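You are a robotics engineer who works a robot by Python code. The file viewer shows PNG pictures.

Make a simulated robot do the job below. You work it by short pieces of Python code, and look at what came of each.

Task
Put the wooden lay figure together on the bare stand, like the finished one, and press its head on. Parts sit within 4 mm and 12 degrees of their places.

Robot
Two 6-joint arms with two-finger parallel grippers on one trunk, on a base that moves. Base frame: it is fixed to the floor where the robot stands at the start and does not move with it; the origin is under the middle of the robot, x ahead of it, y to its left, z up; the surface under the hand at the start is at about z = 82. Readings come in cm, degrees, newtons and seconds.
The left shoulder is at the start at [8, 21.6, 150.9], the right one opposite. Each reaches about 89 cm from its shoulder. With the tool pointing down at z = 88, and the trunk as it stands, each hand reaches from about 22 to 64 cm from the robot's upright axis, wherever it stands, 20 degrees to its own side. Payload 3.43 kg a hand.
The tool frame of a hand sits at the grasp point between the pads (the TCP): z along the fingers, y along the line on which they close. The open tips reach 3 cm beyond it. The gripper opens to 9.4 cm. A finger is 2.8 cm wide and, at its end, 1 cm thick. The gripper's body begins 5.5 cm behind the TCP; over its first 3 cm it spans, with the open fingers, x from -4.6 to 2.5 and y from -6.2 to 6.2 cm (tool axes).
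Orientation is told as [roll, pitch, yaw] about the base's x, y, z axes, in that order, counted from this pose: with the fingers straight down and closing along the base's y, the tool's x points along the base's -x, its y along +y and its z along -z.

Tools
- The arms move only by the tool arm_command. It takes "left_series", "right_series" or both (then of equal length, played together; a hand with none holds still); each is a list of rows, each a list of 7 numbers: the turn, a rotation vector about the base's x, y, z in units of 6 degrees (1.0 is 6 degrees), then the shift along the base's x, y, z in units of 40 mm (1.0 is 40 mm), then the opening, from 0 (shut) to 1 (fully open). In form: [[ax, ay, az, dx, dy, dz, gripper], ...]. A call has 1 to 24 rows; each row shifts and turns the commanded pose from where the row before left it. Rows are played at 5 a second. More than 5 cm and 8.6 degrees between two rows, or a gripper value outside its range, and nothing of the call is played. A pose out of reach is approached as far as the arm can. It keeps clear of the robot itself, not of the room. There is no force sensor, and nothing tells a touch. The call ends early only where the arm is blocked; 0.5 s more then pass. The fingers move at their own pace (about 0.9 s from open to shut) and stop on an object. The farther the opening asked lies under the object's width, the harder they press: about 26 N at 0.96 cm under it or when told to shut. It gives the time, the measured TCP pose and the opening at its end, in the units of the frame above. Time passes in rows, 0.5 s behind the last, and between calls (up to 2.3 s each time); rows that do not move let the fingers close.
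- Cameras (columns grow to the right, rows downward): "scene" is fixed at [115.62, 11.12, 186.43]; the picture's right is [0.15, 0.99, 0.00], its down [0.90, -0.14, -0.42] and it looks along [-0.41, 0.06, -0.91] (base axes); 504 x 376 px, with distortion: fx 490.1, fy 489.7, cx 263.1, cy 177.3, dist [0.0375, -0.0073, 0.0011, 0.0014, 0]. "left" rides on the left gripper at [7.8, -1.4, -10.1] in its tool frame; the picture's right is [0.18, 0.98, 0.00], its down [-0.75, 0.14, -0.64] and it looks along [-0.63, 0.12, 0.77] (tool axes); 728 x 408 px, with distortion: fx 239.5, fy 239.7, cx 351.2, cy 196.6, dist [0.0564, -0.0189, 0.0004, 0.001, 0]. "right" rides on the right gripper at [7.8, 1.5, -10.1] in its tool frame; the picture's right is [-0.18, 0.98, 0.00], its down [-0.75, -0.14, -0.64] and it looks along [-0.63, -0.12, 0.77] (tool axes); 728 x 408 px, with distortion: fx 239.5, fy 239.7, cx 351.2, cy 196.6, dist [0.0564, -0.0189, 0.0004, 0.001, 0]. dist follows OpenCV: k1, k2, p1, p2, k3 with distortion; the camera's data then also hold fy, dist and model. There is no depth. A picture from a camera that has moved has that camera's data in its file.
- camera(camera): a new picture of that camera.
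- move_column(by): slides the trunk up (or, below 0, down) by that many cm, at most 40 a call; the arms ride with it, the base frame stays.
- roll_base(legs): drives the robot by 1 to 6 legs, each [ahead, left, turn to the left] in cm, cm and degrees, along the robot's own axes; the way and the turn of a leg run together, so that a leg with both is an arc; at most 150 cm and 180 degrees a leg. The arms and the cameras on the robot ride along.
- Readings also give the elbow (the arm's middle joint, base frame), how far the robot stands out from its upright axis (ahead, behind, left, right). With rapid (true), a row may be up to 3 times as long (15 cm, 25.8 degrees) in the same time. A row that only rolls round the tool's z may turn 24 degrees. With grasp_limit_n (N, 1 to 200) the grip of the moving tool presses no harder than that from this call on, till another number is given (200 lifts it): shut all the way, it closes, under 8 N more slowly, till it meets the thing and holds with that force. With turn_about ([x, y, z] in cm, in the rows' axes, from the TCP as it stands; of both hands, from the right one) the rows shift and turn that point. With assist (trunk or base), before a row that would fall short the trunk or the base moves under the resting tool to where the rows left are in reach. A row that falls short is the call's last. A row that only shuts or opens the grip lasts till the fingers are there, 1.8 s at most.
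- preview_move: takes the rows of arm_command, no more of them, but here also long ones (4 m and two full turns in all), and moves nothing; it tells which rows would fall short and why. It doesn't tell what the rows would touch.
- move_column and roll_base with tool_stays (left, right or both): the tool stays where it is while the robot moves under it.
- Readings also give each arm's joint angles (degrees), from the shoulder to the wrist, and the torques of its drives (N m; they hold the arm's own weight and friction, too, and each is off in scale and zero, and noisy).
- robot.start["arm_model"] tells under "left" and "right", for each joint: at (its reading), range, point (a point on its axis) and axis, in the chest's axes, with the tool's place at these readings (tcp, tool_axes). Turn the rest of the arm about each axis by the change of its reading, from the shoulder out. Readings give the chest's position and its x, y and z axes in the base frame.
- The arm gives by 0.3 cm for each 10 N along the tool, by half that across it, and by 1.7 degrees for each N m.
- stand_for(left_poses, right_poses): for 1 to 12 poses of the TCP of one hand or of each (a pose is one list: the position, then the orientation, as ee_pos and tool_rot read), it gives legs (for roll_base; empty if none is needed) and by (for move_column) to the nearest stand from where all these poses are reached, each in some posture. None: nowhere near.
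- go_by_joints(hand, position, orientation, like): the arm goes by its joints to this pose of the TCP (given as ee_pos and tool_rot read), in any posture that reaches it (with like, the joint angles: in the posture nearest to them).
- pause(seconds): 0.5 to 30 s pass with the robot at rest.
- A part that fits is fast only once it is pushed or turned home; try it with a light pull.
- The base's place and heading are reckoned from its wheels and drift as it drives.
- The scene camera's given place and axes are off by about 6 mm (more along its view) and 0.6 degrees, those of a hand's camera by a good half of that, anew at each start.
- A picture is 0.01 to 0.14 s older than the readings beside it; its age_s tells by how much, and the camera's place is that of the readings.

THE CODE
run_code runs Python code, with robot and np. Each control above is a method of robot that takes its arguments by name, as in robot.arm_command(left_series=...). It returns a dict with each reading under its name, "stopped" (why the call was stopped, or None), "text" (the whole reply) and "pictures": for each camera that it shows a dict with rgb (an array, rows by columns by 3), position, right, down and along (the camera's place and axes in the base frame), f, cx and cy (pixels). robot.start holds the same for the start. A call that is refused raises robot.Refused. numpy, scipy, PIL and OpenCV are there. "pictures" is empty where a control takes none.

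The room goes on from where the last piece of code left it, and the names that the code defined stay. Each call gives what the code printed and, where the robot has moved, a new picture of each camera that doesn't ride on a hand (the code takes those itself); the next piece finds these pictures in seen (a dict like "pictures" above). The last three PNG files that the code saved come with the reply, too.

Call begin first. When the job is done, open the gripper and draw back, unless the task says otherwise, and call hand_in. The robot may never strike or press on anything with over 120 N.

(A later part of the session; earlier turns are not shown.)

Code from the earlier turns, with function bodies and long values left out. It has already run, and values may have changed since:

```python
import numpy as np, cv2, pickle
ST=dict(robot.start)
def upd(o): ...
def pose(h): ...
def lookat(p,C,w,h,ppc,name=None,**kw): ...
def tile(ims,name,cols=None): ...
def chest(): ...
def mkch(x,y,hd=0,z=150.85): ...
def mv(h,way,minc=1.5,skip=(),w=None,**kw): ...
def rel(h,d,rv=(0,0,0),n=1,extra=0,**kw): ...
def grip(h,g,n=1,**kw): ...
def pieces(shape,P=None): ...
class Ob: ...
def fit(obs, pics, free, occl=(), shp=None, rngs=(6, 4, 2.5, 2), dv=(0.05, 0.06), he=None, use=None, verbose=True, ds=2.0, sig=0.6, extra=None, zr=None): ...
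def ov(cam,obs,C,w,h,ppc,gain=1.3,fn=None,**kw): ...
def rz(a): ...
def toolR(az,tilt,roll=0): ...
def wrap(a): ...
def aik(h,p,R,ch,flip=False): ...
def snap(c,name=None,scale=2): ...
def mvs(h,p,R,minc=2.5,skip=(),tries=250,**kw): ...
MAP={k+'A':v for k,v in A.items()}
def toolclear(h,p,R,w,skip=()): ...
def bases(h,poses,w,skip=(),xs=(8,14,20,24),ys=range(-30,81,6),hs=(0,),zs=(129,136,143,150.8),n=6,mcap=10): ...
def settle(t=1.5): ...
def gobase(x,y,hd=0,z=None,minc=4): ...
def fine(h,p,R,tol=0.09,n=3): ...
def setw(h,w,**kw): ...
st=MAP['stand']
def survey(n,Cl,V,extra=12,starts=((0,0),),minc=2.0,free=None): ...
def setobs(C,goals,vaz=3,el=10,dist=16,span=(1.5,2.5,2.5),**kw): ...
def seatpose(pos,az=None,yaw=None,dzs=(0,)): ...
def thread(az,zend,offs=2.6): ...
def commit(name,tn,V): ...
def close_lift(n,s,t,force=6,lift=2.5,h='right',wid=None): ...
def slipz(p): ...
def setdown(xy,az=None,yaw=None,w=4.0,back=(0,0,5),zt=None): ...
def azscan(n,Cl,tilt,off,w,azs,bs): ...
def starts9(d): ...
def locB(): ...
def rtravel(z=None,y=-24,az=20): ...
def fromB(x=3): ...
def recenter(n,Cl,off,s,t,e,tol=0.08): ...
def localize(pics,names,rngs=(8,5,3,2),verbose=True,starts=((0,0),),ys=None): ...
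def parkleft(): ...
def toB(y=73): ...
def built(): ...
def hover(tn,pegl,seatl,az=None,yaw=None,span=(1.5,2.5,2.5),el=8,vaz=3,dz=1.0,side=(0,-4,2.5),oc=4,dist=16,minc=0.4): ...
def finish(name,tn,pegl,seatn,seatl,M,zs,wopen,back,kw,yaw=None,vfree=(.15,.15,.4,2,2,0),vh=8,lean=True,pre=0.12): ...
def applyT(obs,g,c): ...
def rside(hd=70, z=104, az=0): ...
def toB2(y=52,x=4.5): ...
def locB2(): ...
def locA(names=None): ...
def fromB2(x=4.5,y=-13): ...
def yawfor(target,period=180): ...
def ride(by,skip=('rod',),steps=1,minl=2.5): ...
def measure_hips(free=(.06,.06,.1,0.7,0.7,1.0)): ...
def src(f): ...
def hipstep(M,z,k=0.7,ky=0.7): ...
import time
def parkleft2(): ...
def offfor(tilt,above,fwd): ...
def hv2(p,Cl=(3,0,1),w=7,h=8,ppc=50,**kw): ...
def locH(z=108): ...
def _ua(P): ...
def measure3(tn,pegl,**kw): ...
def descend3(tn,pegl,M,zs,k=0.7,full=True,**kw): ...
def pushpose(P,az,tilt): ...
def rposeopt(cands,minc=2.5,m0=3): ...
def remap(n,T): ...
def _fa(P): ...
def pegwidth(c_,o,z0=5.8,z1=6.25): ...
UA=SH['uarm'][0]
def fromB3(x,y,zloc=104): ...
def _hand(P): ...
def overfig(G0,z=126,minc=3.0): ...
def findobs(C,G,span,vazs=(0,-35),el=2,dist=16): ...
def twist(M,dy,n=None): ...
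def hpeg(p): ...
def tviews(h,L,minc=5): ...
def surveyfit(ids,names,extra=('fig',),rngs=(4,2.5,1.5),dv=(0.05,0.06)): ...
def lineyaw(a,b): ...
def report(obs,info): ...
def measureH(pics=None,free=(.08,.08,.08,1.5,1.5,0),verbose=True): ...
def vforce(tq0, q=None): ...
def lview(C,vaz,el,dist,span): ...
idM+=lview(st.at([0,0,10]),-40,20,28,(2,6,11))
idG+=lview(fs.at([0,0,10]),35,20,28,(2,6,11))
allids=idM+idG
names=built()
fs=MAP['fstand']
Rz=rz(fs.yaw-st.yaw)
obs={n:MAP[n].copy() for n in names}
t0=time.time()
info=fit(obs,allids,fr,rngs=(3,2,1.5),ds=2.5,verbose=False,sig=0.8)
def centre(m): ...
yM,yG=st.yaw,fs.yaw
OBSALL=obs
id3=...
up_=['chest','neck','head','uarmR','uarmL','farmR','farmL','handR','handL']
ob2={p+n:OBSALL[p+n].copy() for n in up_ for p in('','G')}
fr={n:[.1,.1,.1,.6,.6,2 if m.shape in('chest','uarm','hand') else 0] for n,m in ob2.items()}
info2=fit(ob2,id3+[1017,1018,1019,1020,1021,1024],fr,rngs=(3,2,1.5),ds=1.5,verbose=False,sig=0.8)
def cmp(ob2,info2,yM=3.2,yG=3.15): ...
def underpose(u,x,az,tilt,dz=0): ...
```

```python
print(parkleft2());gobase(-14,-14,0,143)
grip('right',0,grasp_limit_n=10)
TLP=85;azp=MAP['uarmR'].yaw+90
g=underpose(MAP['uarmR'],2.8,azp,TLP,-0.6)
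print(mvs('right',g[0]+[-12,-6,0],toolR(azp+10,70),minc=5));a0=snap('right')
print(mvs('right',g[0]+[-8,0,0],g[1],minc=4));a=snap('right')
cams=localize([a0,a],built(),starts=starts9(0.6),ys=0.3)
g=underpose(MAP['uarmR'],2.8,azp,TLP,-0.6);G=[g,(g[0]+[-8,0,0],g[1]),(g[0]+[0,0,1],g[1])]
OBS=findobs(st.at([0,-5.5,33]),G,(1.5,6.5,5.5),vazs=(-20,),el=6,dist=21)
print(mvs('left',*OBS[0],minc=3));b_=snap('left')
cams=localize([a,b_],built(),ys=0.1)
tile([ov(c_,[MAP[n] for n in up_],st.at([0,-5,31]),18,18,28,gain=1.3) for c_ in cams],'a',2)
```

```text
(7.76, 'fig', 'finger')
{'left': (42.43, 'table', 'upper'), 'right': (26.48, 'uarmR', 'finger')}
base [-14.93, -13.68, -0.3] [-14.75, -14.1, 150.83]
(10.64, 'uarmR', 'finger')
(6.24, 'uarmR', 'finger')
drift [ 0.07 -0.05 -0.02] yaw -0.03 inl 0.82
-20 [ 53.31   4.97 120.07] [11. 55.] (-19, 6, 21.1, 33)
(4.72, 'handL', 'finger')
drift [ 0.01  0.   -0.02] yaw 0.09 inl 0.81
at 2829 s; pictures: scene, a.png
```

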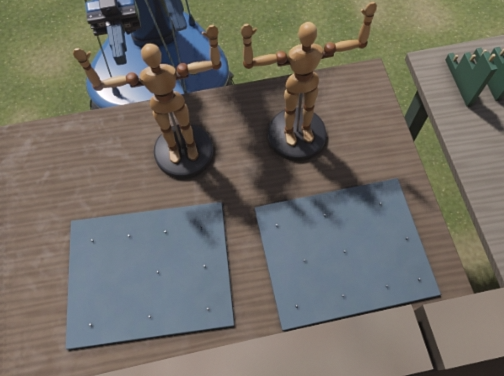

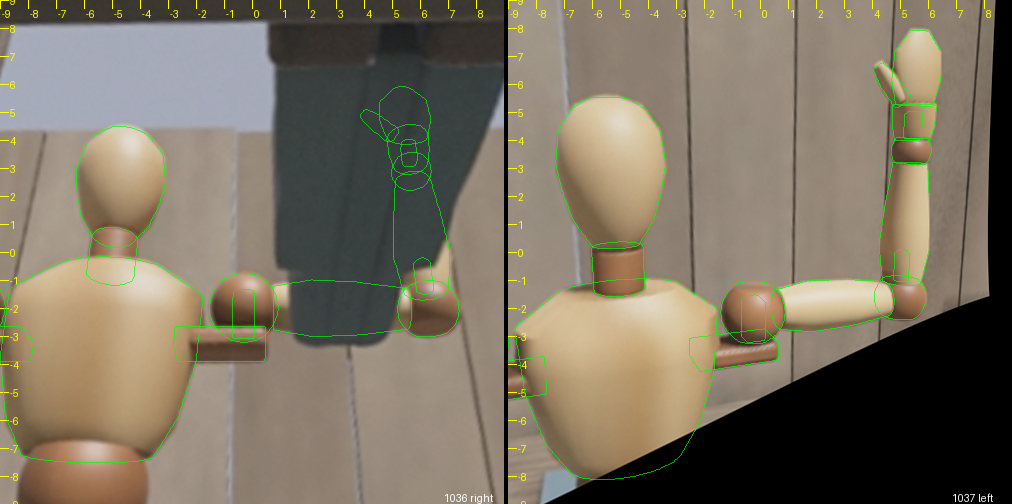

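```python
def armstate(side,pics=None,show=None):
    pics=pics or [snap('right'),snap('left')];ns=['uarm'+side,'farm'+side,'hand'+side,'head','neck','chest'];ob={n:MAP[n].copy() for n in ns}
    fr={n:[.08,.08,.15 if n[-1]==side else .05,.6,.6,1 if ob[n].shape in('uarm','chest','hand') else 0] for n in ns}
    inf=fit(ob,pics,fr,occl=[MAP['waist']],rngs=(4,2.5,1.5),ds=1.5,verbose=False,sig=0.8)
    ref=(centre(ob['head'])-centre(MAP['head'])+centre(ob['neck'])-centre(MAP['neck']))/2
    D={n:centre(ob[n])-centre(MAP[n])-ref for n in ns};D['ball']=ob[ns[0]].at([0,0,1])-MAP[ns[0]].at([0,0,1])-ref
    print('  '.join('%s %s'%(n,np.round(D[n],2)) for n in ('ball',ns[1],ns[2],'chest')),'lean',np.round(ob[ns[1]].lean,1),'tcp',pose('right')[0])
    if show: tile([ov(c_,ob.values(),ob[ns[0]].at([2,0,3.5]),13,15,36,gain=1.3) for c_ in inf['cams']],show,2)
    return D,ob,inf
D0=armstate('R',[a,b_])[0]
g=underpose(MAP['uarmR'],2.8,MAP['uarmR'].yaw+90,TLP,-0.6)
s,d=fine('right',g[0]+rz(azp)@[-4,0,0],g[1],n=2);print(d)
print(mv('right',[g],minc=0.35,step=0.6))
D1,ob,inf=armstate('R',show='a')
```

```text
ball [ 0.01 -0.02  0.02]  farmR [ 0.05  0.   -0.  ]  handR [0.   0.03 0.04]  chest [ 0.02 -0.   -0.01] lean [ 0.3 -1.4] tcp [ 50.85  -8.02 110.15]
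[0.14 0.12 0.13]
(0.61, 'uarmR', 'finger')
ball [-0.01 -0.02  0.02]  farmR [ 0.04  0.01 -0.  ]  handR [-0.01  0.03  0.04]  chest [ 0.02  0.   -0.  ] lean [ 0.3 -1.4] tcp [ 59.01  -7.92 110.04]
at 2834 s; pictures: scene, a.png
```

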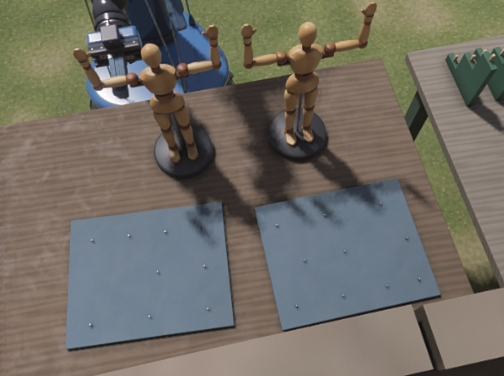

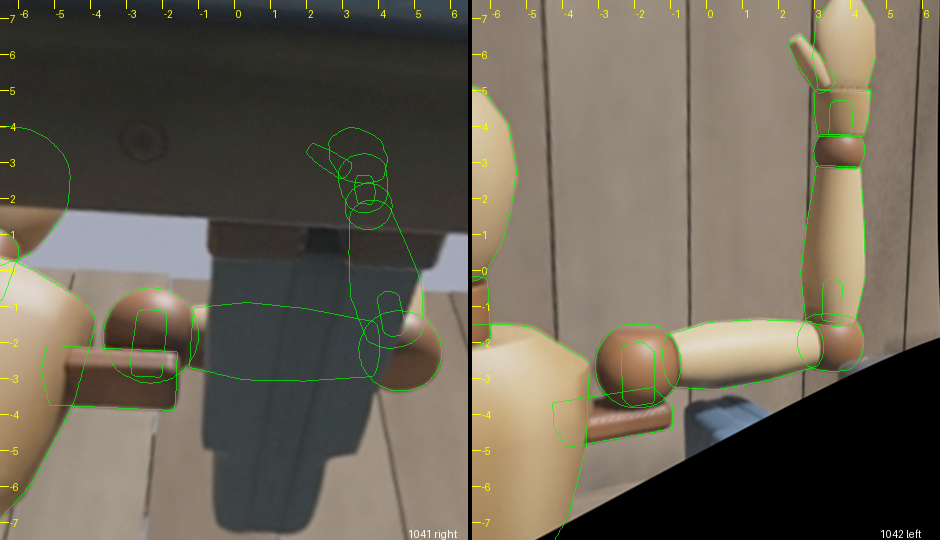

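```python
def ease(side,D0,target=0.16,first=0.35):
    rel('right',[0,0,first],n=3,extra=2)
    for k in range(9):
        D,ob,inf=armstate(side);lift=np.mean([D[n][2]-D0[n][2] for n in('ball','farm'+side)])
        print('   lift %.2f'%lift)
        if lift>=target-0.02: break
        rel('right',[0,0,0.1 if lift<0.04 else max(0.05,min(0.1,target-lift+0.02))],n=1,extra=2)
    rel('right',[0,0,-0.7],n=5,extra=2)
    return armstate(side,show='a')
D2,ob,inf=ease('R',D1)
```

```text
ball [-0.01 -0.01  0.01]  farmR [ 0.05 -0.01 -0.  ]  handR [-0.01  0.02  0.05]  chest [ 0.02 -0.   -0.  ] lean [ 0.3 -1.4] tcp [ 58.95  -7.8  110.39]
   lift -0.00
ball [-0.01 -0.01  0.02]  farmR [ 0.05 -0.01  0.  ]  handR [-0.    0.02  0.05]  chest [ 0.02 -0.   -0.  ] lean [ 0.3 -1.4] tcp [ 58.95  -7.8  110.38]
   lift -0.00
ball [-0.01 -0.02  0.02]  farmR [ 0.05 -0.01  0.  ]  handR [-0.01  0.02  0.05]  chest [ 0.02 -0.   -0.  ] lean [ 0.3 -1.4] tcp [ 58.76  -7.91 110.54]
   lift 0.00
ball [-0.01 -0.02  0.01]  farmR [ 0.08 -0.01  0.02]  handR [0.02 0.04 0.07]  chest [ 0.02 -0.   -0.  ] lean [ 0.4 -1.3] tcp [ 58.84  -7.8  110.7 ]
   lift 0.00
ball [-0.   -0.01  0.05]  farmR [ 0.07 -0.    0.08]  handR [-0.    0.05  0.13]  chest [ 0.03 -0.   -0.  ] lean [ 0.4 -1.3] tcp [ 58.82  -7.88 110.69]
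   lift 0.05
ball [ 0.   -0.01  0.16]  farmR [0.05 0.02 0.22]  handR [-0.    0.09  0.27]  chest [ 0.02  0.   -0.01] lean [ 0.5 -1.1] tcp [ 58.75  -7.93 110.86]
   lift 0.18
ball [-0.01 -0.02  0.12]  farmR [ 0.04 -0.01  0.11]  handR [-0.03  0.02  0.15]  chest [ 0.02  0.   -0.01] lean [ 0.3 -1.4] tcp [ 58.98  -7.8  110.24]
at 2840 s; pictures: scene, a.png
```

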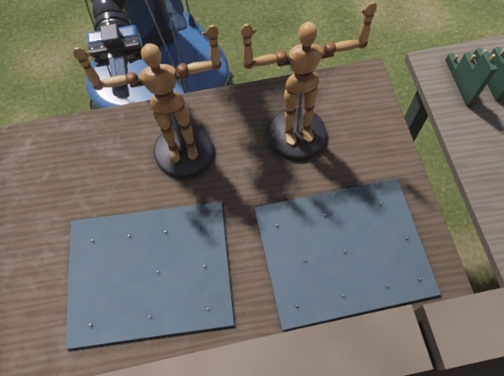

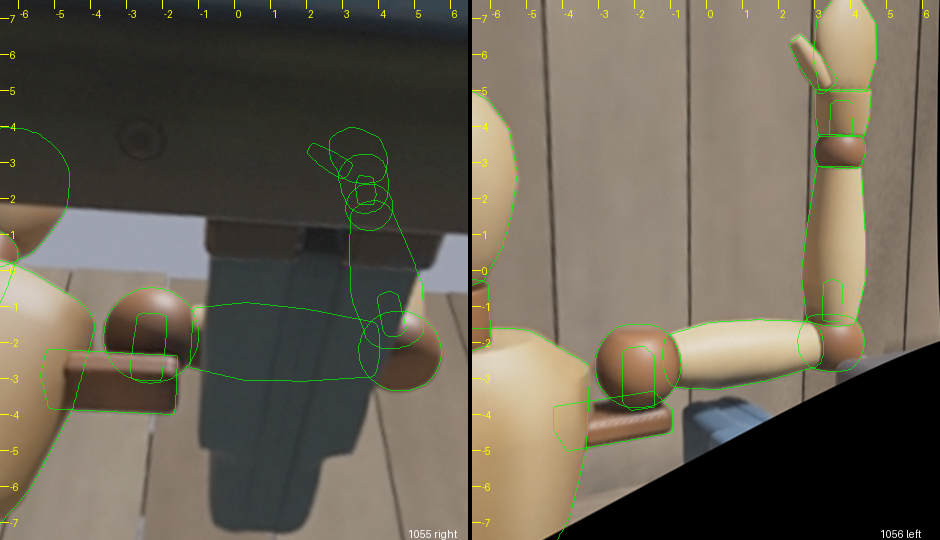

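```python
D2,ob,inf=ease('R',D1,target=0.25,first=0.5)
upd(robot.pause(seconds=15));D3,ob,inf=armstate('R',show='a')
```

```text
ball [-0.03 -0.02  0.13]  farmR [ 0.03 -0.02  0.12]  handR [-0.05  0.02  0.17]  chest [ 0.02  0.   -0.  ] lean [ 0.3 -1.4] tcp [ 58.91  -7.81 110.61]
   lift 0.12
ball [-0.02 -0.02  0.12]  farmR [ 0.02 -0.02  0.12]  handR [-0.06  0.02  0.17]  chest [ 0.02 -0.   -0.01] lean [ 0.3 -1.4] tcp [ 58.89  -7.77 110.68]
   lift 0.11
ball [-0.02 -0.01  0.13]  farmR [0.02 0.   0.15]  handR [-0.03  0.04  0.2 ]  chest [ 0.02 -0.   -0.01] lean [ 0.4 -1.3] tcp [ 58.93  -7.77 110.73]
   lift 0.13
ball [ 0.   -0.01  0.17]  farmR [0.08 0.02 0.2 ]  handR [0.04 0.09 0.25]  chest [ 0.02  0.   -0.  ] lean [ 0.6 -1. ] tcp [ 58.76  -7.98 110.95]
   lift 0.17
ball [ 0.01 -0.01  0.3 ]  farmR [0.08 0.03 0.35]  handR [0.04 0.09 0.31]  chest [ 0.01 -0.   -0.  ] lean [ 0.6 -1.1] tcp [ 58.88  -7.94 111.01]
   lift 0.31
ball [ 0.01 -0.01  0.25]  farmR [ 0.07 -0.01  0.23]  handR [-0.01  0.02  0.26]  chest [ 0.02  0.   -0.  ] lean [ 0.3 -1.5] tcp [ 58.91  -7.79 110.4 ]
ball [ 0.02 -0.02  0.24]  farmR [ 0.07 -0.01  0.22]  handR [0.   0.02 0.26]  chest [ 0.02  0.   -0.  ] lean [ 0.3 -1.5] tcp [ 58.91  -7.79 110.41]
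at 2861 s; pictures: scene, a.png
```

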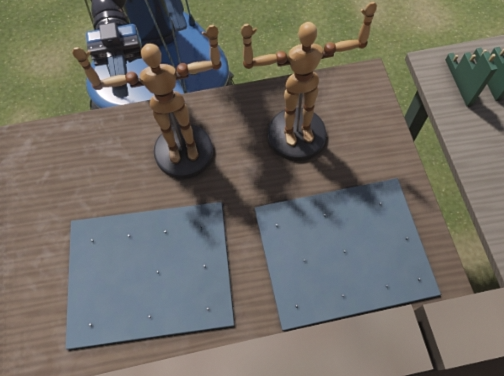

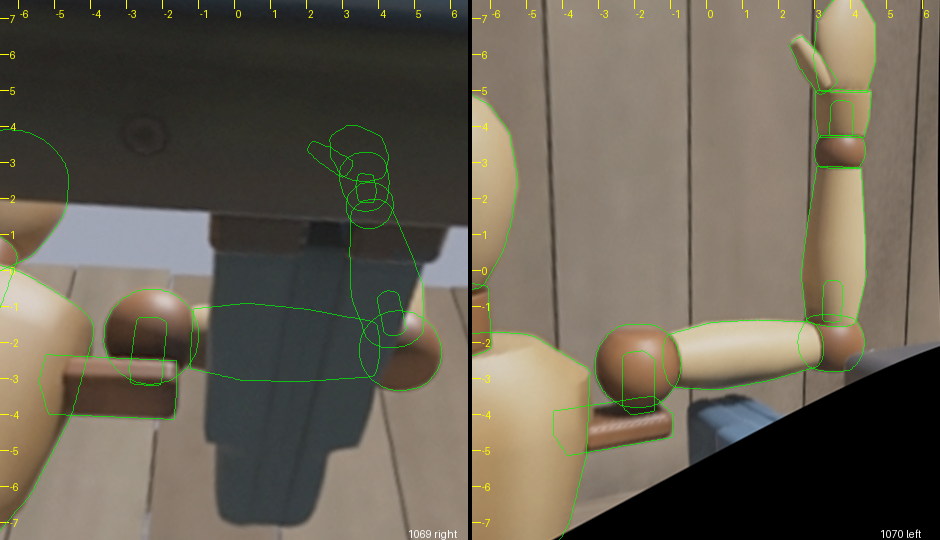

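```python
for n in('uarmR','farmR','handR'): MAP[n].pos[2]+=0.22
rel('right',[0,0,-0.3],n=2);rel('right',rz(azp)@[-8,0,0],n=10,extra=1)
print(parkleft2())
azp=MAP['uarmL'].yaw-90;g=underpose(MAP['uarmL'],2.8,azp,TLP,-0.6)
print([round(aik('right',g[0]+d_,g[1],chest())[1]) for d_ in ([0,0,0],[-8,0,0],[0,0,1])])
print(mvs('right',g[0]+rz(azp)@[-8,0,0],g[1],minc=4));a=snap('right')
G=[g,(g[0]+[-8,0,0],g[1]),(g[0]+[0,0,1],g[1])]
OBS=findobs(st.at([0,5.5,33]),G,(1.5,6.5,5.5),vazs=(-20,),el=6,dist=21)
print(mvs('left',*OBS[0],minc=3));b_=snap('left')
cams=localize([a,b_],built(),ys=0.1)
D0=armstate('L',[a,b_],show='a')[0]
```

```text
(4.94, 'handL', 'finger')
[2, 27, 7]
(5.23, 'chest', 'finger')
-20 [ 49.12   4.8  122.46] [-40.  70.] (-17, 3, 22.3, 29)
(3.0, 'other', 'finger')
drift [-0.01  0.07 -0.04] yaw -0.03 inl 0.84
ball [-0.04  0.03  0.01]  farmL [-0.01  0.03  0.  ]  handL [-0.02  0.02  0.  ]  chest [ 0.02 -0.02 -0.01] lean [0.3 1.4] tcp [ 49.88   6.52 110.34]
at 2880 s; pictures: scene, a.png
```

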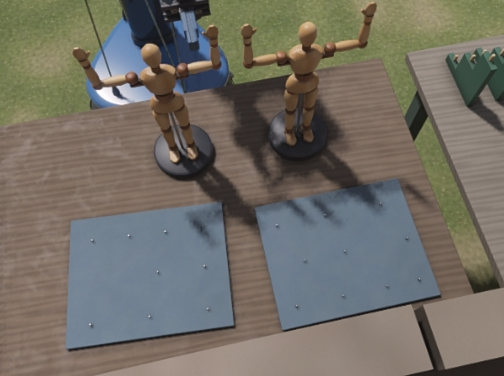

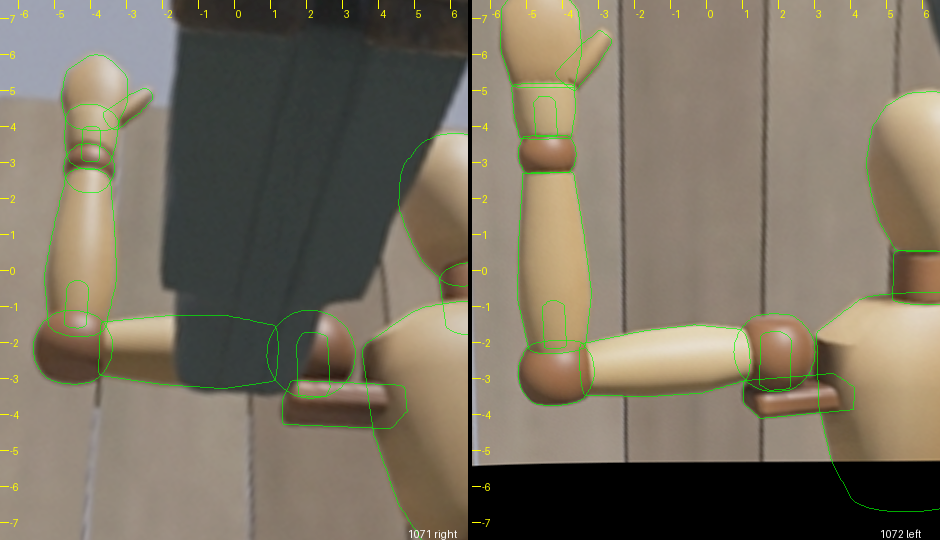

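```python
c_=chest()[0];print(c_,[round(aik('right',*g,mkch(c_[0],c_[1],ST['robot x, y, heading'][2],c_[2]-d_))[1]) for d_ in (0,2,3,5)],[round(aik('left',*pose('left'),mkch(c_[0],c_[1],ST['robot x, y, heading'][2],c_[2]-d_))[1]) for d_ in (0,2,3,5)])
pr0,pl0=pose('right')[0],pose('left')[0]
upd(robot.move_column(by=-3.0,tool_stays='both'));settle(1);print(pose('right')[0]-pr0,pose('left')[0]-pl0)
g=underpose(MAP['uarmL'],2.8,azp,TLP,-0.6);print(aik('right',*g,chest())[1])
s,d=fine('right',g[0]+rz(azp)@[-4,0,0],g[1],n=2);print(d)
print(mv('right',[g],minc=0.35,step=0.6))
D1,ob,inf=armstate('L',show='a')
```

```text
[-14.6  -13.9  142.96] [0, 9, 12, 18] [29, 32, 32, 30]
[-0.06 -0.02  0.05] [ 0.03  0.05 -0.02]
13.396403612871254
[0.15 0.08 0.08]
(0.61, 'uarmL', 'finger')
ball [-0.    0.04  0.  ]  farmL [0.02 0.03 0.01]  handL [-0.02  0.02  0.02]  chest [ 0.01 -0.02 -0.01] lean [0.3 1.4] tcp [ 57.98   6.98 110.34]
at 2887 s; pictures: scene, a.png
```

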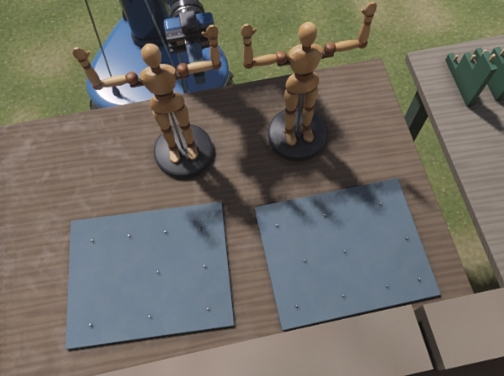

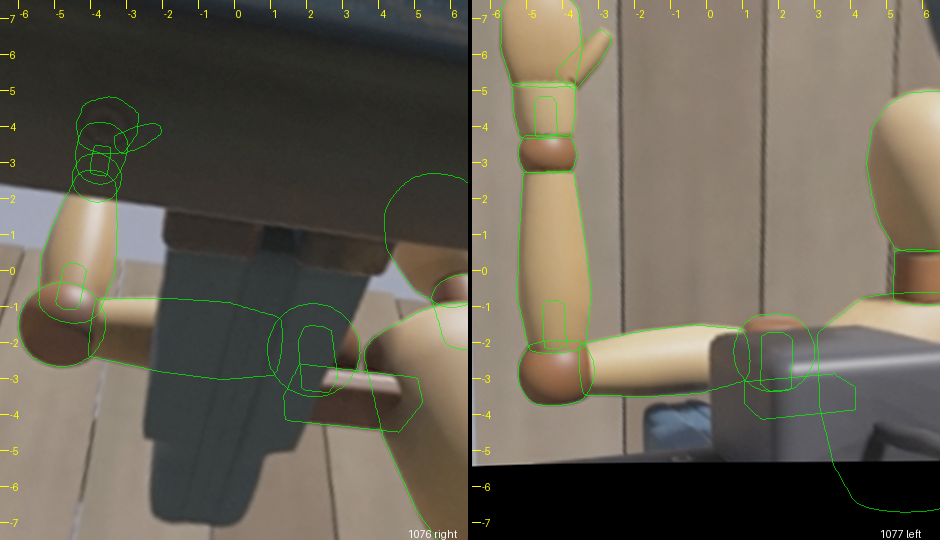

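```python
D2,ob,inf=ease('L',D1,target=0.17,first=0.35)
```

```text
ball [0.01 0.03 0.02]  farmL [0.01 0.02 0.01]  handL [-0.02  0.01  0.02]  chest [ 0.01 -0.02 -0.  ] lean [0.2 1.4] tcp [ 57.94   6.87 110.65]
   lift 0.01
ball [-0.02  0.04  0.02]  farmL [-0.02  0.02  0.04]  handL [-0.07 -0.01  0.04]  chest [ 0.01 -0.01 -0.01] lean [0.2 1.2] tcp [ 58.02   6.93 110.74]
   lift 0.02
ball [-0.    0.04  0.02]  farmL [-0.01  0.01  0.06]  handL [-0.04 -0.03  0.07]  chest [ 0.   -0.01 -0.01] lean [0.2 1. ] tcp [ 57.93   6.84 110.76]
   lift 0.04
ball [0.01 0.05 0.15]  farmL [-0.    0.01  0.21]  handL [-0.08 -0.04  0.21]  chest [-0.01  0.02 -0.02] lean [0.1 0.9] tcp [ 57.95   6.88 110.86]
   lift 0.18
ball [0.02 0.04 0.12]  farmL [0.06 0.03 0.13]  handL [-0.02  0.    0.13]  chest [ 0.   -0.01 -0.  ] lean [0.2 1.3] tcp [ 57.78   6.87 110.32]
at 2892 s; pictures: scene, a.png
```

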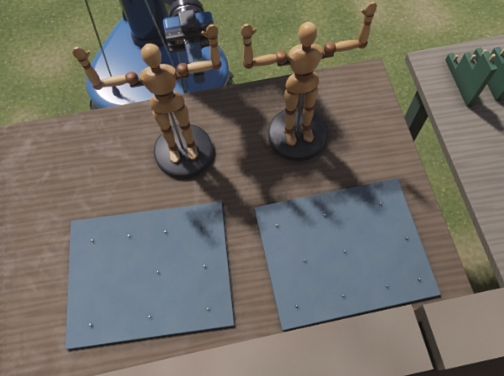

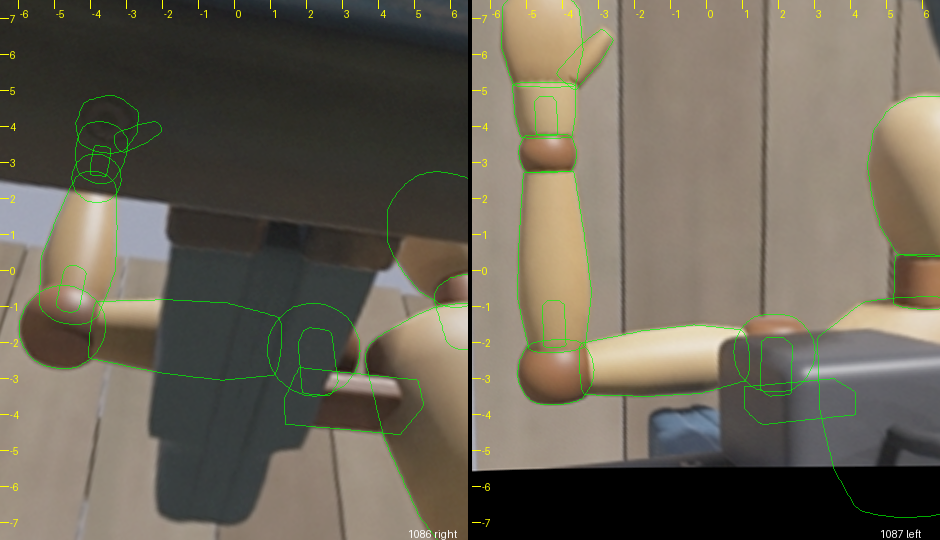

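```python
for n in('uarmL','farmL','handL'): MAP[n].pos[2]+=0.12
rel('right',[0,0,-0.3],n=2);rel('right',rz(azp)@[-8,0,0],n=10,extra=1)
print(parkleft2())
print(mvs('right',pose('right')[0]+[-3,-14,0],toolR(5,70),minc=4));print(rtravel(z=110,y=-32));setw('right',9.4,grasp_limit_n=200)
gobase(-8,0,0,150.8)
id4=[]
for o_ in (st,fs):
    for y_,vaz,d_ in ((-5.5,0,22),(5.5,0,22),(-8,-25,22),(8,25,22),(0,-30,30)):
        id4+=lview(o_.at([0,y_,33]),vaz,3,d_,(1.5,6.8 if d_<25 else 12,6))
g0=MAP['fig'].copy();cams=localize(id4,up_+['fig'],starts=starts9(0.6)[:5],ys=0.5)
Rz=rz(MAP['fig'].yaw-g0.yaw)
ob3={n:MAP[n].copy() for n in up_}
dG=np.r_[MAP['fstand'].pos[:2]-OBSALL['Gstand'].pos[:2],0];dyG=MAP['fstand'].yaw-OBSALL['Gstand'].yaw
for n in up_:
    m=ob2['G'+n];ob3['G'+n]=Ob(m.shape,OBSALL['Gstand'].pos+dG+rz(dyG)@(m.pos-OBSALL['Gstand'].pos),R=rz(dyG)@m.R)
fr={n:[.12,.12,.1,.6,.6,2 if m.shape in('chest','uarm','hand') else 0] for n,m in ob3.items()}
info3=fit(ob3,id4,fr,rngs=(4,2.5,1.5),ds=1.5,verbose=False,sig=0.8)
print(MAP['fstand'].yaw,st.yaw)
cmp(ob3,info3,yM=MAP['fstand'].yaw+0.05,yG=MAP['fstand'].yaw)
print({n:round(v,2) for n,v in info3['inl'].items()})
```

```text
(3.67, 'other', 'finger')
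(6.69, 'chest', 'finger')
(11.19, 'chest', 'finger')
{'left': (42.15, 'table', 'upper'), 'right': (26.27, 'farmR', 'finger')}
base [-8.03, -0.35, 0.4] [-7.74, -0.18, 150.55]
skip [ 60.91  -5.75 117.2 ] 0 no path
1088 (0, 3, 22.7, 4) (8.88, 'head', 'finger')
1089 (-29, 3, 22.2, 18) (8.14, 'head', 'body')
1090 (27, 2, 22.7, 14) (5.95, 'head', 'finger')
1091 (-30, 3, 30.1, 7) (7.55, 'handL', 'finger')
1092 (0, 3, 22.7, 12) (8.54, 'handL', 'finger')
1093 (0, 3, 22.7, 21) (9.05, 'fig', 'finger')
1094 (-29, 3, 22.2, 17) (8.3, 'fig', 'body')
1095 (25, 3, 22.7, 13) (5.64, 'fig', 'finger')
1096 (-30, 3, 30.1, 27) (5.31, 'fig', 'finger')
drift [-0.11 -0.12 -0.  ] yaw 0.02 inl 0.72
3.149225141164213 3.548094254279742
chest  origin mine [  0.08   0.02 -10.03] fin [ 0.07  0.02 -9.88] d [ 0.01 -0.   -0.14] 0.14 | centre d [-0.   -0.   -0.14] 0.14 lean [-1.8 -0.3] [-1.6 -0.3]
neck   origin mine [ 0.02 -0.04 -3.85] fin [-0.01 -0.   -3.66] d [ 0.03 -0.03 -0.18] 0.19 | centre d [ 0.04 -0.03 -0.18] 0.19 lean [0.6 0.1] [-0.2  0. ]
head   origin mine [-0.05  0.01 -2.29] fin [-0.02 -0.   -2.29] d [-0.03  0.01  0.  ] 0.04 | centre d [0. 0. 0.] 0.00 lean [ 1.3 -0.1] [0.5 0.1]
uarmR  origin mine [ 0.02 -4.71 -5.92] fin [ 0.01 -4.7  -6.01] d [ 0.01 -0.01  0.09] 0.09 | centre d [ 0.05 -0.03  0.01] 0.06 lean [ 0.9 -1. ] [0.1 0.5]
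uarmL  origin mine [-0.02  4.68 -6.  ] fin [-0.03  4.71 -5.98] d [ 0.01 -0.03 -0.02] 0.04 | centre d [ 0.03 -0.   -0.1 ] 0.10 lean [0.3 1. ] [ 0.  -0.4]
farmR  origin mine [  0.03 -11.01  -4.35] fin [ -0.   -10.9   -4.28] d [ 0.04 -0.11 -0.08] 0.14 | centre d [ 0.04 -0.2  -0.08] 0.21 lean [ 0.2 -1.4] [0.1 0.1]
farmL  origin mine [ 0.01 10.89 -4.44] fin [-0.03 10.89 -4.26] d [ 0.04  0.   -0.18] 0.18 | centre d [ 0.02  0.07 -0.18] 0.19 lean [-0.2  1.3] [0.2 0.1]
handR  origin mine [  0.05 -11.16   1.06] fin [ -0.04 -10.87   1.23] d [ 0.09 -0.29 -0.17] 0.35 | centre d [ 0.06 -0.34 -0.17] 0.39 lean [ 0.2 -1.8] [ 1.  -0.4]
handL  origin mine [-0.07 11.04  1.06] fin [-0.02 10.9   1.25] d [-0.04  0.14 -0.19] 0.24 | centre d [-0.03  0.18 -0.19] 0.26 lean [0.8 0.7] [ 0.5 -0.4]
[np.float64(3.28), np.float64(3.44), np.float64(3.2), np.float64(3.16)]
{'chest': 0.78, 'neck': 0.93, 'head': 0.89, 'uarmR': 0.85, 'uarmL': 0.9, 'farmR': 0.97, 'farmL': 0.9, 'handR': 0.8, 'handL': 0.81, 'Gchest': 0.8, 'Gneck': 0.99, 'Ghead': 0.86, 'GuarmR': 0.83, 'GuarmL': 0.84, 'GfarmR': 0.94, 'GfarmL': 0.88, 'GhandR': 0.89, 'GhandL': 0.81}
at 2943 s; pictures: scene
```

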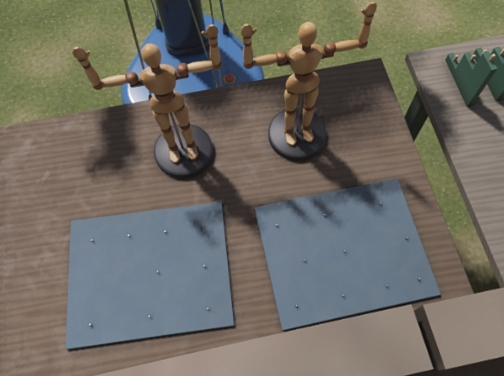

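```python
for n in up_: MAP[n]=Ob(ob3[n].shape,ob3[n].pos.copy(),R=ob3[n].R.copy())
print(parkleft2());gobase(-7,-19,0,150.8);grip('right',0,grasp_limit_n=10)
cams=locH(104)
def nudgepose(d):
    f=MAP['farmR'];az=MAP['uarmR'].yaw+180;R_=toolR(az,45)
    P=f.at([0,0,0.6])+rz(az)@[-0.84-d,0.45,0];return P-R_@np.array([-1.33,0,2.93]),R_
G=[nudgepose(d) for d in (4,0.5,-0.2)];print([round(aik('right',*g,chest())[1]) for g in G],toolclear('right',*G[1],0)[:3])
print(mvs('right',*G[0],minc=3))
OBS=findobs(st.at([0,-6.5,33]),G,(1.5,7,5.5),vazs=(-8,),el=3,dist=20)
print(mvs('left',*OBS[0],minc=3));a=snap('right');b_=snap('left')
cams=localize([a,b_],up_,ys=0.1)
D0=armstate('R',[a,b_],show='a')[0]
```

```text
(11.68, 'fig', 'finger')
{'left': (41.26, 'table', 'upper'), 'right': (25.91, 'farmR', 'finger')}
base [-7.19, -18.59, -0.2] [-6.94, -18.85, 150.55]
drift [0.18 0.06 0.01] yaw -0.10 inl 0.84
[21, 22, 22] [(0.49, 'farmR', 'finger'), (0.87, 'uarmR', 'finger'), (3.53, 'handR', 'finger')]
(3.91, 'farmR', 'finger')
-8 [ 50.31 -10.53 122.03] [-50.  70.] (-13, 3, 20.2, 10)
(7.54, 'handR', 'finger')
drift [-0.11 -0.1  -0.  ] yaw -0.01 inl 0.80
ball [-0.02  0.01 -0.01]  farmR [-0.01  0.01 -0.01]  handR [-0.04  0.03  0.02]  chest [-0.04  0.    0.02] lean [ 0.1 -1.4] tcp [ 60.92 -19.2  115.76]
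at 2974 s; pictures: scene, a.png
```

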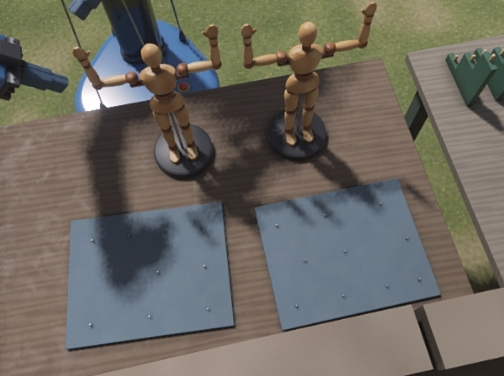

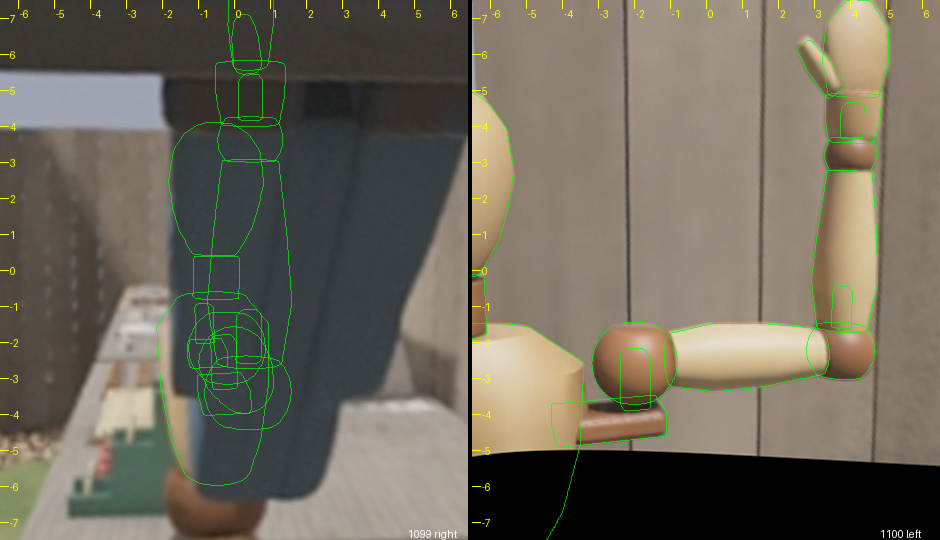

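```python
g=nudgepose(0.6);print(mv('right',[g],minc=0.4,step=0.6));s,d=fine('right',*g,n=2);print(d)
b_=snap('left');D1,ob,inf=armstate('R',[b_])
tile([ov(inf['cams'][0],ob.values(),ob['farmR'].at([0,0,0.6]),6,5,100,gain=1.3),lookat(b_,ob['farmR'].at([0,0,0.6]),6,5,100,gain=1.3)],'a',2)
```

```text
(0.58, 'farmR', 'finger')
[ 0.02  0.02 -0.01]
ball [-0.01  0.   -0.  ]  farmR [-0.    0.01 -0.  ]  handR [-0.03  0.04  0.02]  chest [-0.02 -0.01  0.01] lean [ 0.2 -1.4] tcp [ 60.91 -15.92 115.57]
at 2977 s; pictures: scene, a.png
```

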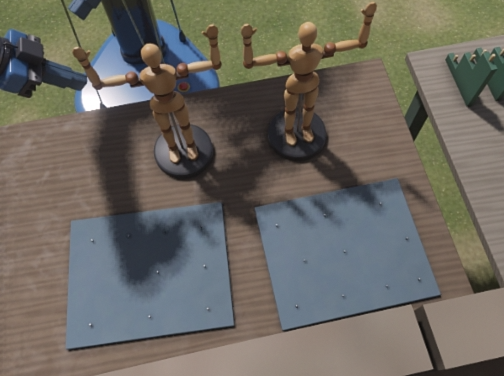

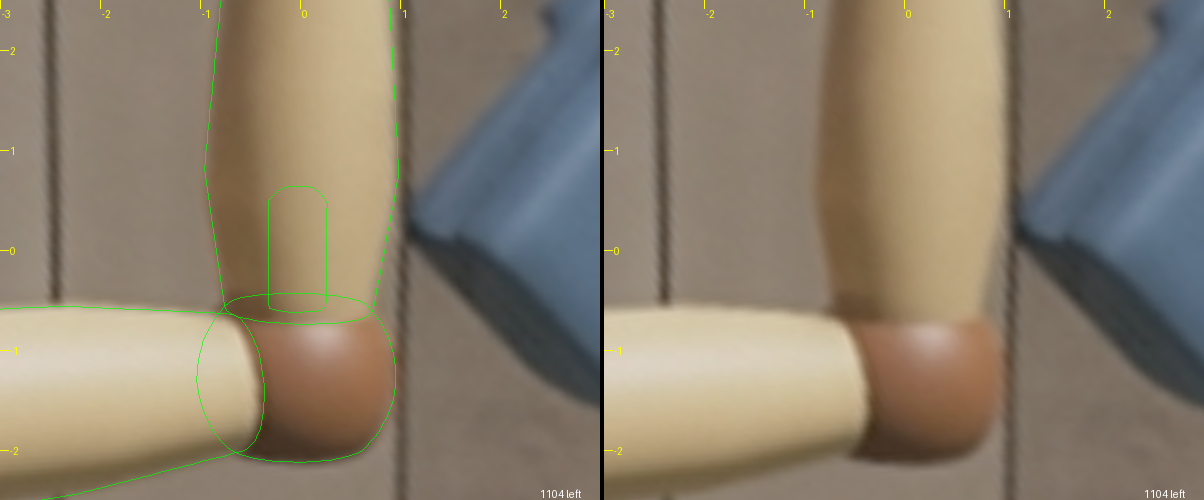

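```python
azn=MAP['uarmR'].yaw+180;fw=rz(azn)@[1,0,0]
rel('right',fw*0.38+[0,0,-0.1],n=3,extra=2)
for k in range(9):
    D,ob,inf=armstate('R',[snap('left')]);dy=(ob['farmR'].at([0,0,1.4])-MAP['farmR'].at([0,0,1.4])-(centre(ob['head'])-centre(MAP['head'])+centre(ob['neck'])-centre(MAP['neck']))/2)[1]
    print('   base dy %.2f'%dy)
    if dy>=0.11 or abs(ob['farmR'].lean[1]+1.4)>1.5: break
    rel('right',fw*0.07,n=1,extra=2)
rel('right',-fw*0.8,n=4,extra=2)
D2,ob,inf=armstate('R',[snap('left')])
tile([ov(inf['cams'][0],ob.values(),ob['uarmR'].at([2,0,4.5]),14,15,40,gain=1.3)],'a',1)
```

```text
ball [-0.01 -0.01 -0.  ]  farmR [ 0.02 -0.01 -0.  ]  handR [-0.02  0.02  0.04]  chest [-0.01 -0.02  0.01] lean [ 0.2 -1.4] tcp [ 61.12 -15.41 115.42]
   base dy -0.00
ball [-0.01 -0.02  0.  ]  farmR [ 0.01 -0.    0.  ]  handR [-0.02  0.03  0.05]  chest [-0.01 -0.03  0.01] lean [ 0.2 -1.4] tcp [ 61.08 -15.35 115.55]
   base dy 0.00
ball [-0.01 -0.01  0.01]  farmR [0.04 0.07 0.03]  handR [-0.01  0.09  0.03]  chest [-0.   -0.02  0.02] lean [ 0.3 -1.3] tcp [ 60.94 -15.38 115.45]
   base dy 0.06
ball [ 0.02 -0.   -0.01]  farmR [0.11 0.13 0.05]  handR [0.05 0.19 0.05]  chest [-0.   -0.02  0.02] lean [ 0.3 -1.2] tcp [ 61.03 -15.36 115.5 ]
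   base dy 0.12
ball [ 0.03 -0.01 -0.02]  farmR [ 0.07  0.05 -0.06]  handR [ 0.01  0.07 -0.04]  chest [-0.   -0.02  0.02] lean [ 0.1 -1.7] tcp [ 61.01 -16.12 115.48]
at 2981 s; pictures: scene, a.png
```

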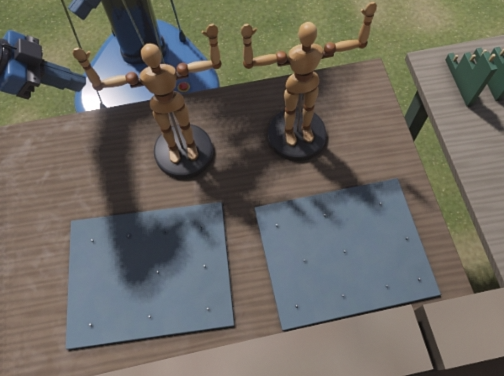

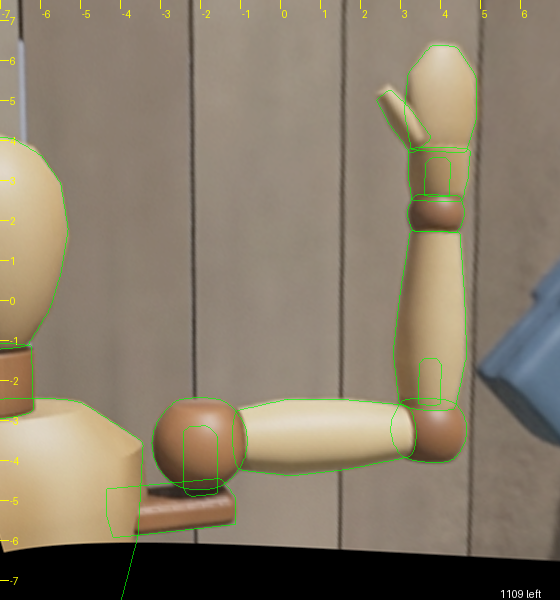

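```python
rel('right',-fw*4+[0,0,0.5],n=5,extra=1)
id5=[snap('left')['id']]
setw('right',9.4,grasp_limit_n=200) if toolclear('right',*pose('right'),9.4)[0][0]>2.5 else None
print(rtravel(z=112,y=-34))
for y_,vaz,d_ in ((-6.5,15,22),(-7,-35,22),(-5.5,0,23),(0,0,30),(6,-10,22)):
    id5+=lview(st.at([0,y_,33]),vaz,3,d_,(1.5,7 if d_<25 else 12,6))
print(parkleft2())
S=st.pos*[1,1,0]
id5+=tviews('right',[(S+[-3,-23,124],80,42),(S+[2,-23,123],92,42)],minc=4.5)
ob4={n:MAP[n].copy() for n in up_}
fr={n:[.12,.12,.1,.6,.6,2 if m.shape in('chest','uarm','hand') else 0] for n,m in ob4.items()}
info4=fit(ob4,id5,fr,occl=[MAP['waist']],rngs=(4,2.5,1.5),ds=1.5,verbose=False,sig=0.8)
for n in up_: ob4['G'+n]=ob3['G'+n]
cmp(ob4,info4,yM=MAP['fstand'].yaw+0.05,yG=3.15)
print({n:round(v,2) for n,v in info4['inl'].items()},MAP['fstand'].yaw,st.yaw)
```

```text
(6.92, 'farmR', 'finger')
1111 (20, 6, 22.3, 12) (7.47, 'handR', 'finger')
1112 (-39, 3, 22.2, 15) (7.18, 'head', 'body')
1113 (0, 3, 23.7, 8) (7.73, 'head', 'body')
1114 (2, 4, 30.2, 9) (10.83, 'handR', 'finger')
1115 (-14, 3, 22.2, 19) (9.14, 'head', 'finger')
(10.01, 'head', 'finger')
1116 (8.88, 'handR', 'finger')
1117 (8.74, 'handR', 'finger')
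chest  origin mine [  0.1    0.01 -10.02] fin [ 0.07  0.02 -9.88] d [ 0.03 -0.01 -0.14] 0.14 | centre d [ 0.02 -0.01 -0.14] 0.14 lean [-1.7 -0.4] [-1.6 -0.3]
neck   origin mine [ 0.03 -0.03 -3.83] fin [-0.01 -0.   -3.66] d [ 0.04 -0.02 -0.17] 0.18 | centre d [ 0.06 -0.02 -0.17] 0.18 lean [ 0.7 -0.1] [-0.2  0. ]
head   origin mine [-0.06  0.01 -2.29] fin [-0.02 -0.   -2.29] d [-0.04  0.02  0.  ] 0.05 | centre d [0. 0. 0.] 0.00 lean [ 1.6 -0.3] [0.5 0.1]
uarmR  origin mine [ 0.05 -4.7  -5.93] fin [ 0.01 -4.7  -6.01] d [0.05 0.01 0.08] 0.09 | centre d [ 0.1  -0.02 -0.02] 0.11 lean [ 0.9 -1.4] [0.1 0.5]
uarmL  origin mine [-0.01  4.7  -6.02] fin [-0.03  4.71 -5.98] d [ 0.02 -0.01 -0.04] 0.05 | centre d [-0.01  0.01 -0.11] 0.11 lean [0.2 0.9] [ 0.  -0.4]
farmR  origin mine [  0.14 -10.92  -4.4 ] fin [ -0.   -10.9   -4.28] d [ 0.14 -0.03 -0.12] 0.19 | centre d [ 0.14 -0.13 -0.13] 0.23 lean [ 0.1 -1.8] [0.1 0.1]
farmL  origin mine [-0.05 10.89 -4.44] fin [-0.03 10.89 -4.26] d [-0.02  0.   -0.18] 0.18 | centre d [-0.04  0.07 -0.18] 0.20 lean [-0.1  1.2] [0.2 0.1]
handR  origin mine [  0.17 -11.11   1.09] fin [ -0.04 -10.87   1.23] d [ 0.2  -0.24 -0.14] 0.35 | centre d [ 0.18 -0.3  -0.14] 0.37 lean [ 0.2 -1.9] [ 1.  -0.4]
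handL  origin mine [-0.18 11.05  1.06] fin [-0.02 10.9   1.25] d [-0.15  0.14 -0.19] 0.29 | centre d [-0.14  0.17 -0.2 ] 0.30 lean [0.8 0.5] [ 0.5 -0.4]
[np.float64(3.6), np.float64(3.92), np.float64(3.2), np.float64(3.16)]
{'chest': 0.79, 'neck': 0.82, 'head': 0.84, 'uarmR': 0.88, 'uarmL': 0.84, 'farmR': 0.93, 'farmL': 0.89, 'handR': 0.83, 'handL': 0.79} 3.0421327357966694 3.441001848912198
at 3016 s; pictures: scene
```

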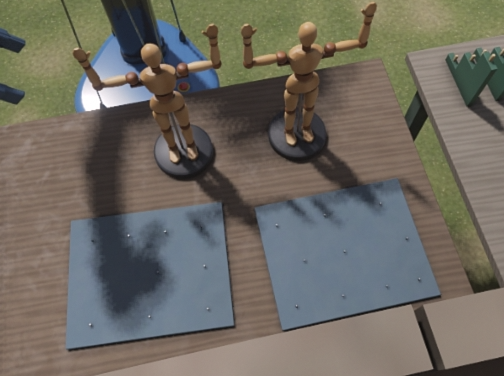

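```python
for n in up_: MAP[n]=Ob(ob4[n].shape,ob4[n].pos.copy(),R=ob4[n].R.copy())
def elbowpose(back,dx):
    u=MAP['uarmR'];az=u.yaw+180;R_=toolR(az,45);P=u.at([UA['L'],0,UA['zc']])+rz(az)@[-back,dx,0]
    return P-R_@np.array([-0.85,0,2.45]),R_
G=[elbowpose(5,0),elbowpose(0,0),elbowpose(0,1.7)];print([round(aik('right',*g,chest())[1]) for g in G],toolclear('right',*G[1],5)[:3])
print(mvs('right',*G[0],minc=3));setw('right',5.0)
OBS=findobs(st.at([0,-7,33]),G,(1.5,7,5.5),vazs=(-40,),el=3,dist=21)
print(mvs('left',*OBS[0],minc=3))
print(mv('right',[G[1]],minc=1.0,step=0.8));s,d=fine('right',*G[1],n=1)
D0,ob,inf=armstate('R',show='a');print(ST['right_gripper_width'])
```

```text
[18, 15, 24] [(1.5, 'uarmR', 'finger'), (1.72, 'farmR', 'finger'), (2.02, 'handR', 'box')]
(5.42, 'uarmR', 'finger')
-40 [ 48.13  -5.75 122.13] [-78.  67.] (-39, 5, 21.5, 13)
(6.73, 'head', 'body')
(1.5, 'uarmR', 'finger')
ball [ 0.03  0.01 -0.03]  farmR [ 0.04 -0.03 -0.02]  handR [-0.05  0.02 -0.1 ]  chest [ 0.01  0.   -0.02] lean [ 0.1 -1.8] tcp [ 61.39 -13.63 114.33]
5.03
at 3028 s; pictures: scene, a.png
```

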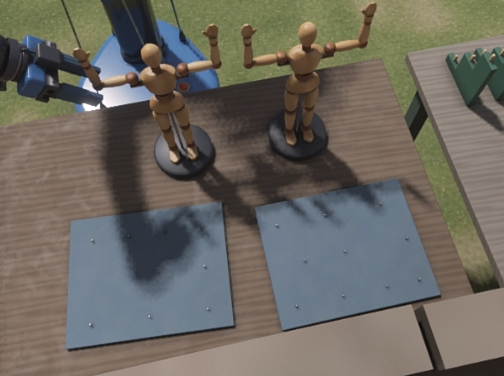

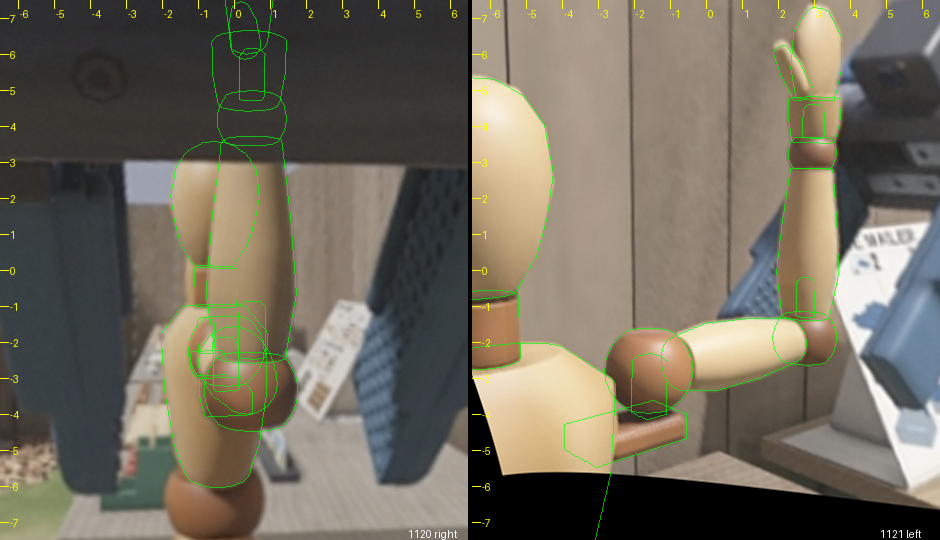

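```python
bk=rz(MAP['uarmR'].yaw+180)@[0,1,0];p0,R0=pose('right');print(bk,toolclear('right',p0+bk*1.7,R0,5.03,skip=('uarmR','farmR'))[:2])
rel('right',bk*1.2,n=4,extra=2);tot=1.2
for k in range(10):
    D,ob,inf=armstate('R');dx=D['farmR'][0]-D0['farmR'][0];print('   dx %.2f'%dx)
    if dx<=-0.10: break
    rel('right',bk*0.07,n=1,extra=2);tot+=0.07
rel('right',-bk*1.3,n=5,extra=2)
D2,ob,inf=armstate('R',show='a')
```

```text
[-1.   -0.07  0.  ] [(2.1, 'handR', 'box'), (4.81, 'chest', 'finger')]
ball [ 0.02  0.01 -0.03]  farmR [ 0.   -0.   -0.02]  handR [-0.04  0.02 -0.1 ]  chest [-0.01  0.03 -0.  ] lean [ 0.  -1.9] tcp [ 60.19 -13.68 114.13]
   dx -0.04
ball [ 0.03  0.01 -0.03]  farmR [ 0.03 -0.03 -0.02]  handR [-0.02  0.01 -0.08]  chest [-0.01  0.01 -0.02] lean [ 0.1 -2. ] tcp [ 60.11 -13.72 114.18]
   dx -0.01
ball [ 0.03  0.01 -0.03]  farmR [ 0.03 -0.02 -0.02]  handR [-0.02  0.02 -0.06]  chest [-0.01  0.02 -0.  ] lean [ 0.2 -2. ] tcp [ 60.09 -13.8  114.11]
   dx -0.02
ball [ 0.05 -0.   -0.03]  farmR [ 0.03 -0.02 -0.02]  handR [-0.02  0.02 -0.08]  chest [ 0.    0.02 -0.01] lean [ 0.1 -1.9] tcp [ 59.88 -13.85 114.22]
   dx -0.01
ball [ 0.04  0.01 -0.04]  farmR [ 0.03 -0.    0.02]  handR [-0.    0.04 -0.04]  chest [-0.    0.02 -0.01] lean [ 0.1 -1.7] tcp [ 59.87 -13.84 114.19]
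   dx -0.02
ball [ 0.01  0.01 -0.03]  farmR [-0.05  0.02 -0.01]  handR [-0.03 -0.   -0.07]  chest [-0.01  0.04  0.  ] lean [ 0.  -1.7] tcp [ 59.86 -13.57 113.97]
   dx -0.09
ball [-0.02  0.   -0.04]  farmR [-0.13 -0.01  0.  ]  handR [-0.1  -0.05 -0.04]  chest [-0.04  0.01 -0.02] lean [-0.1 -1.7] tcp [ 59.84 -13.71 114.06]
   dx -0.17
ball [-0.03  0.01 -0.04]  farmR [-0.1   0.    0.01]  handR [-0.1  -0.02 -0.07]  chest [-0.01  0.01 -0.02] lean [-0.1 -1.8] tcp [ 61.02 -13.56 114.22]
at 3036 s; pictures: scene, a.png
```

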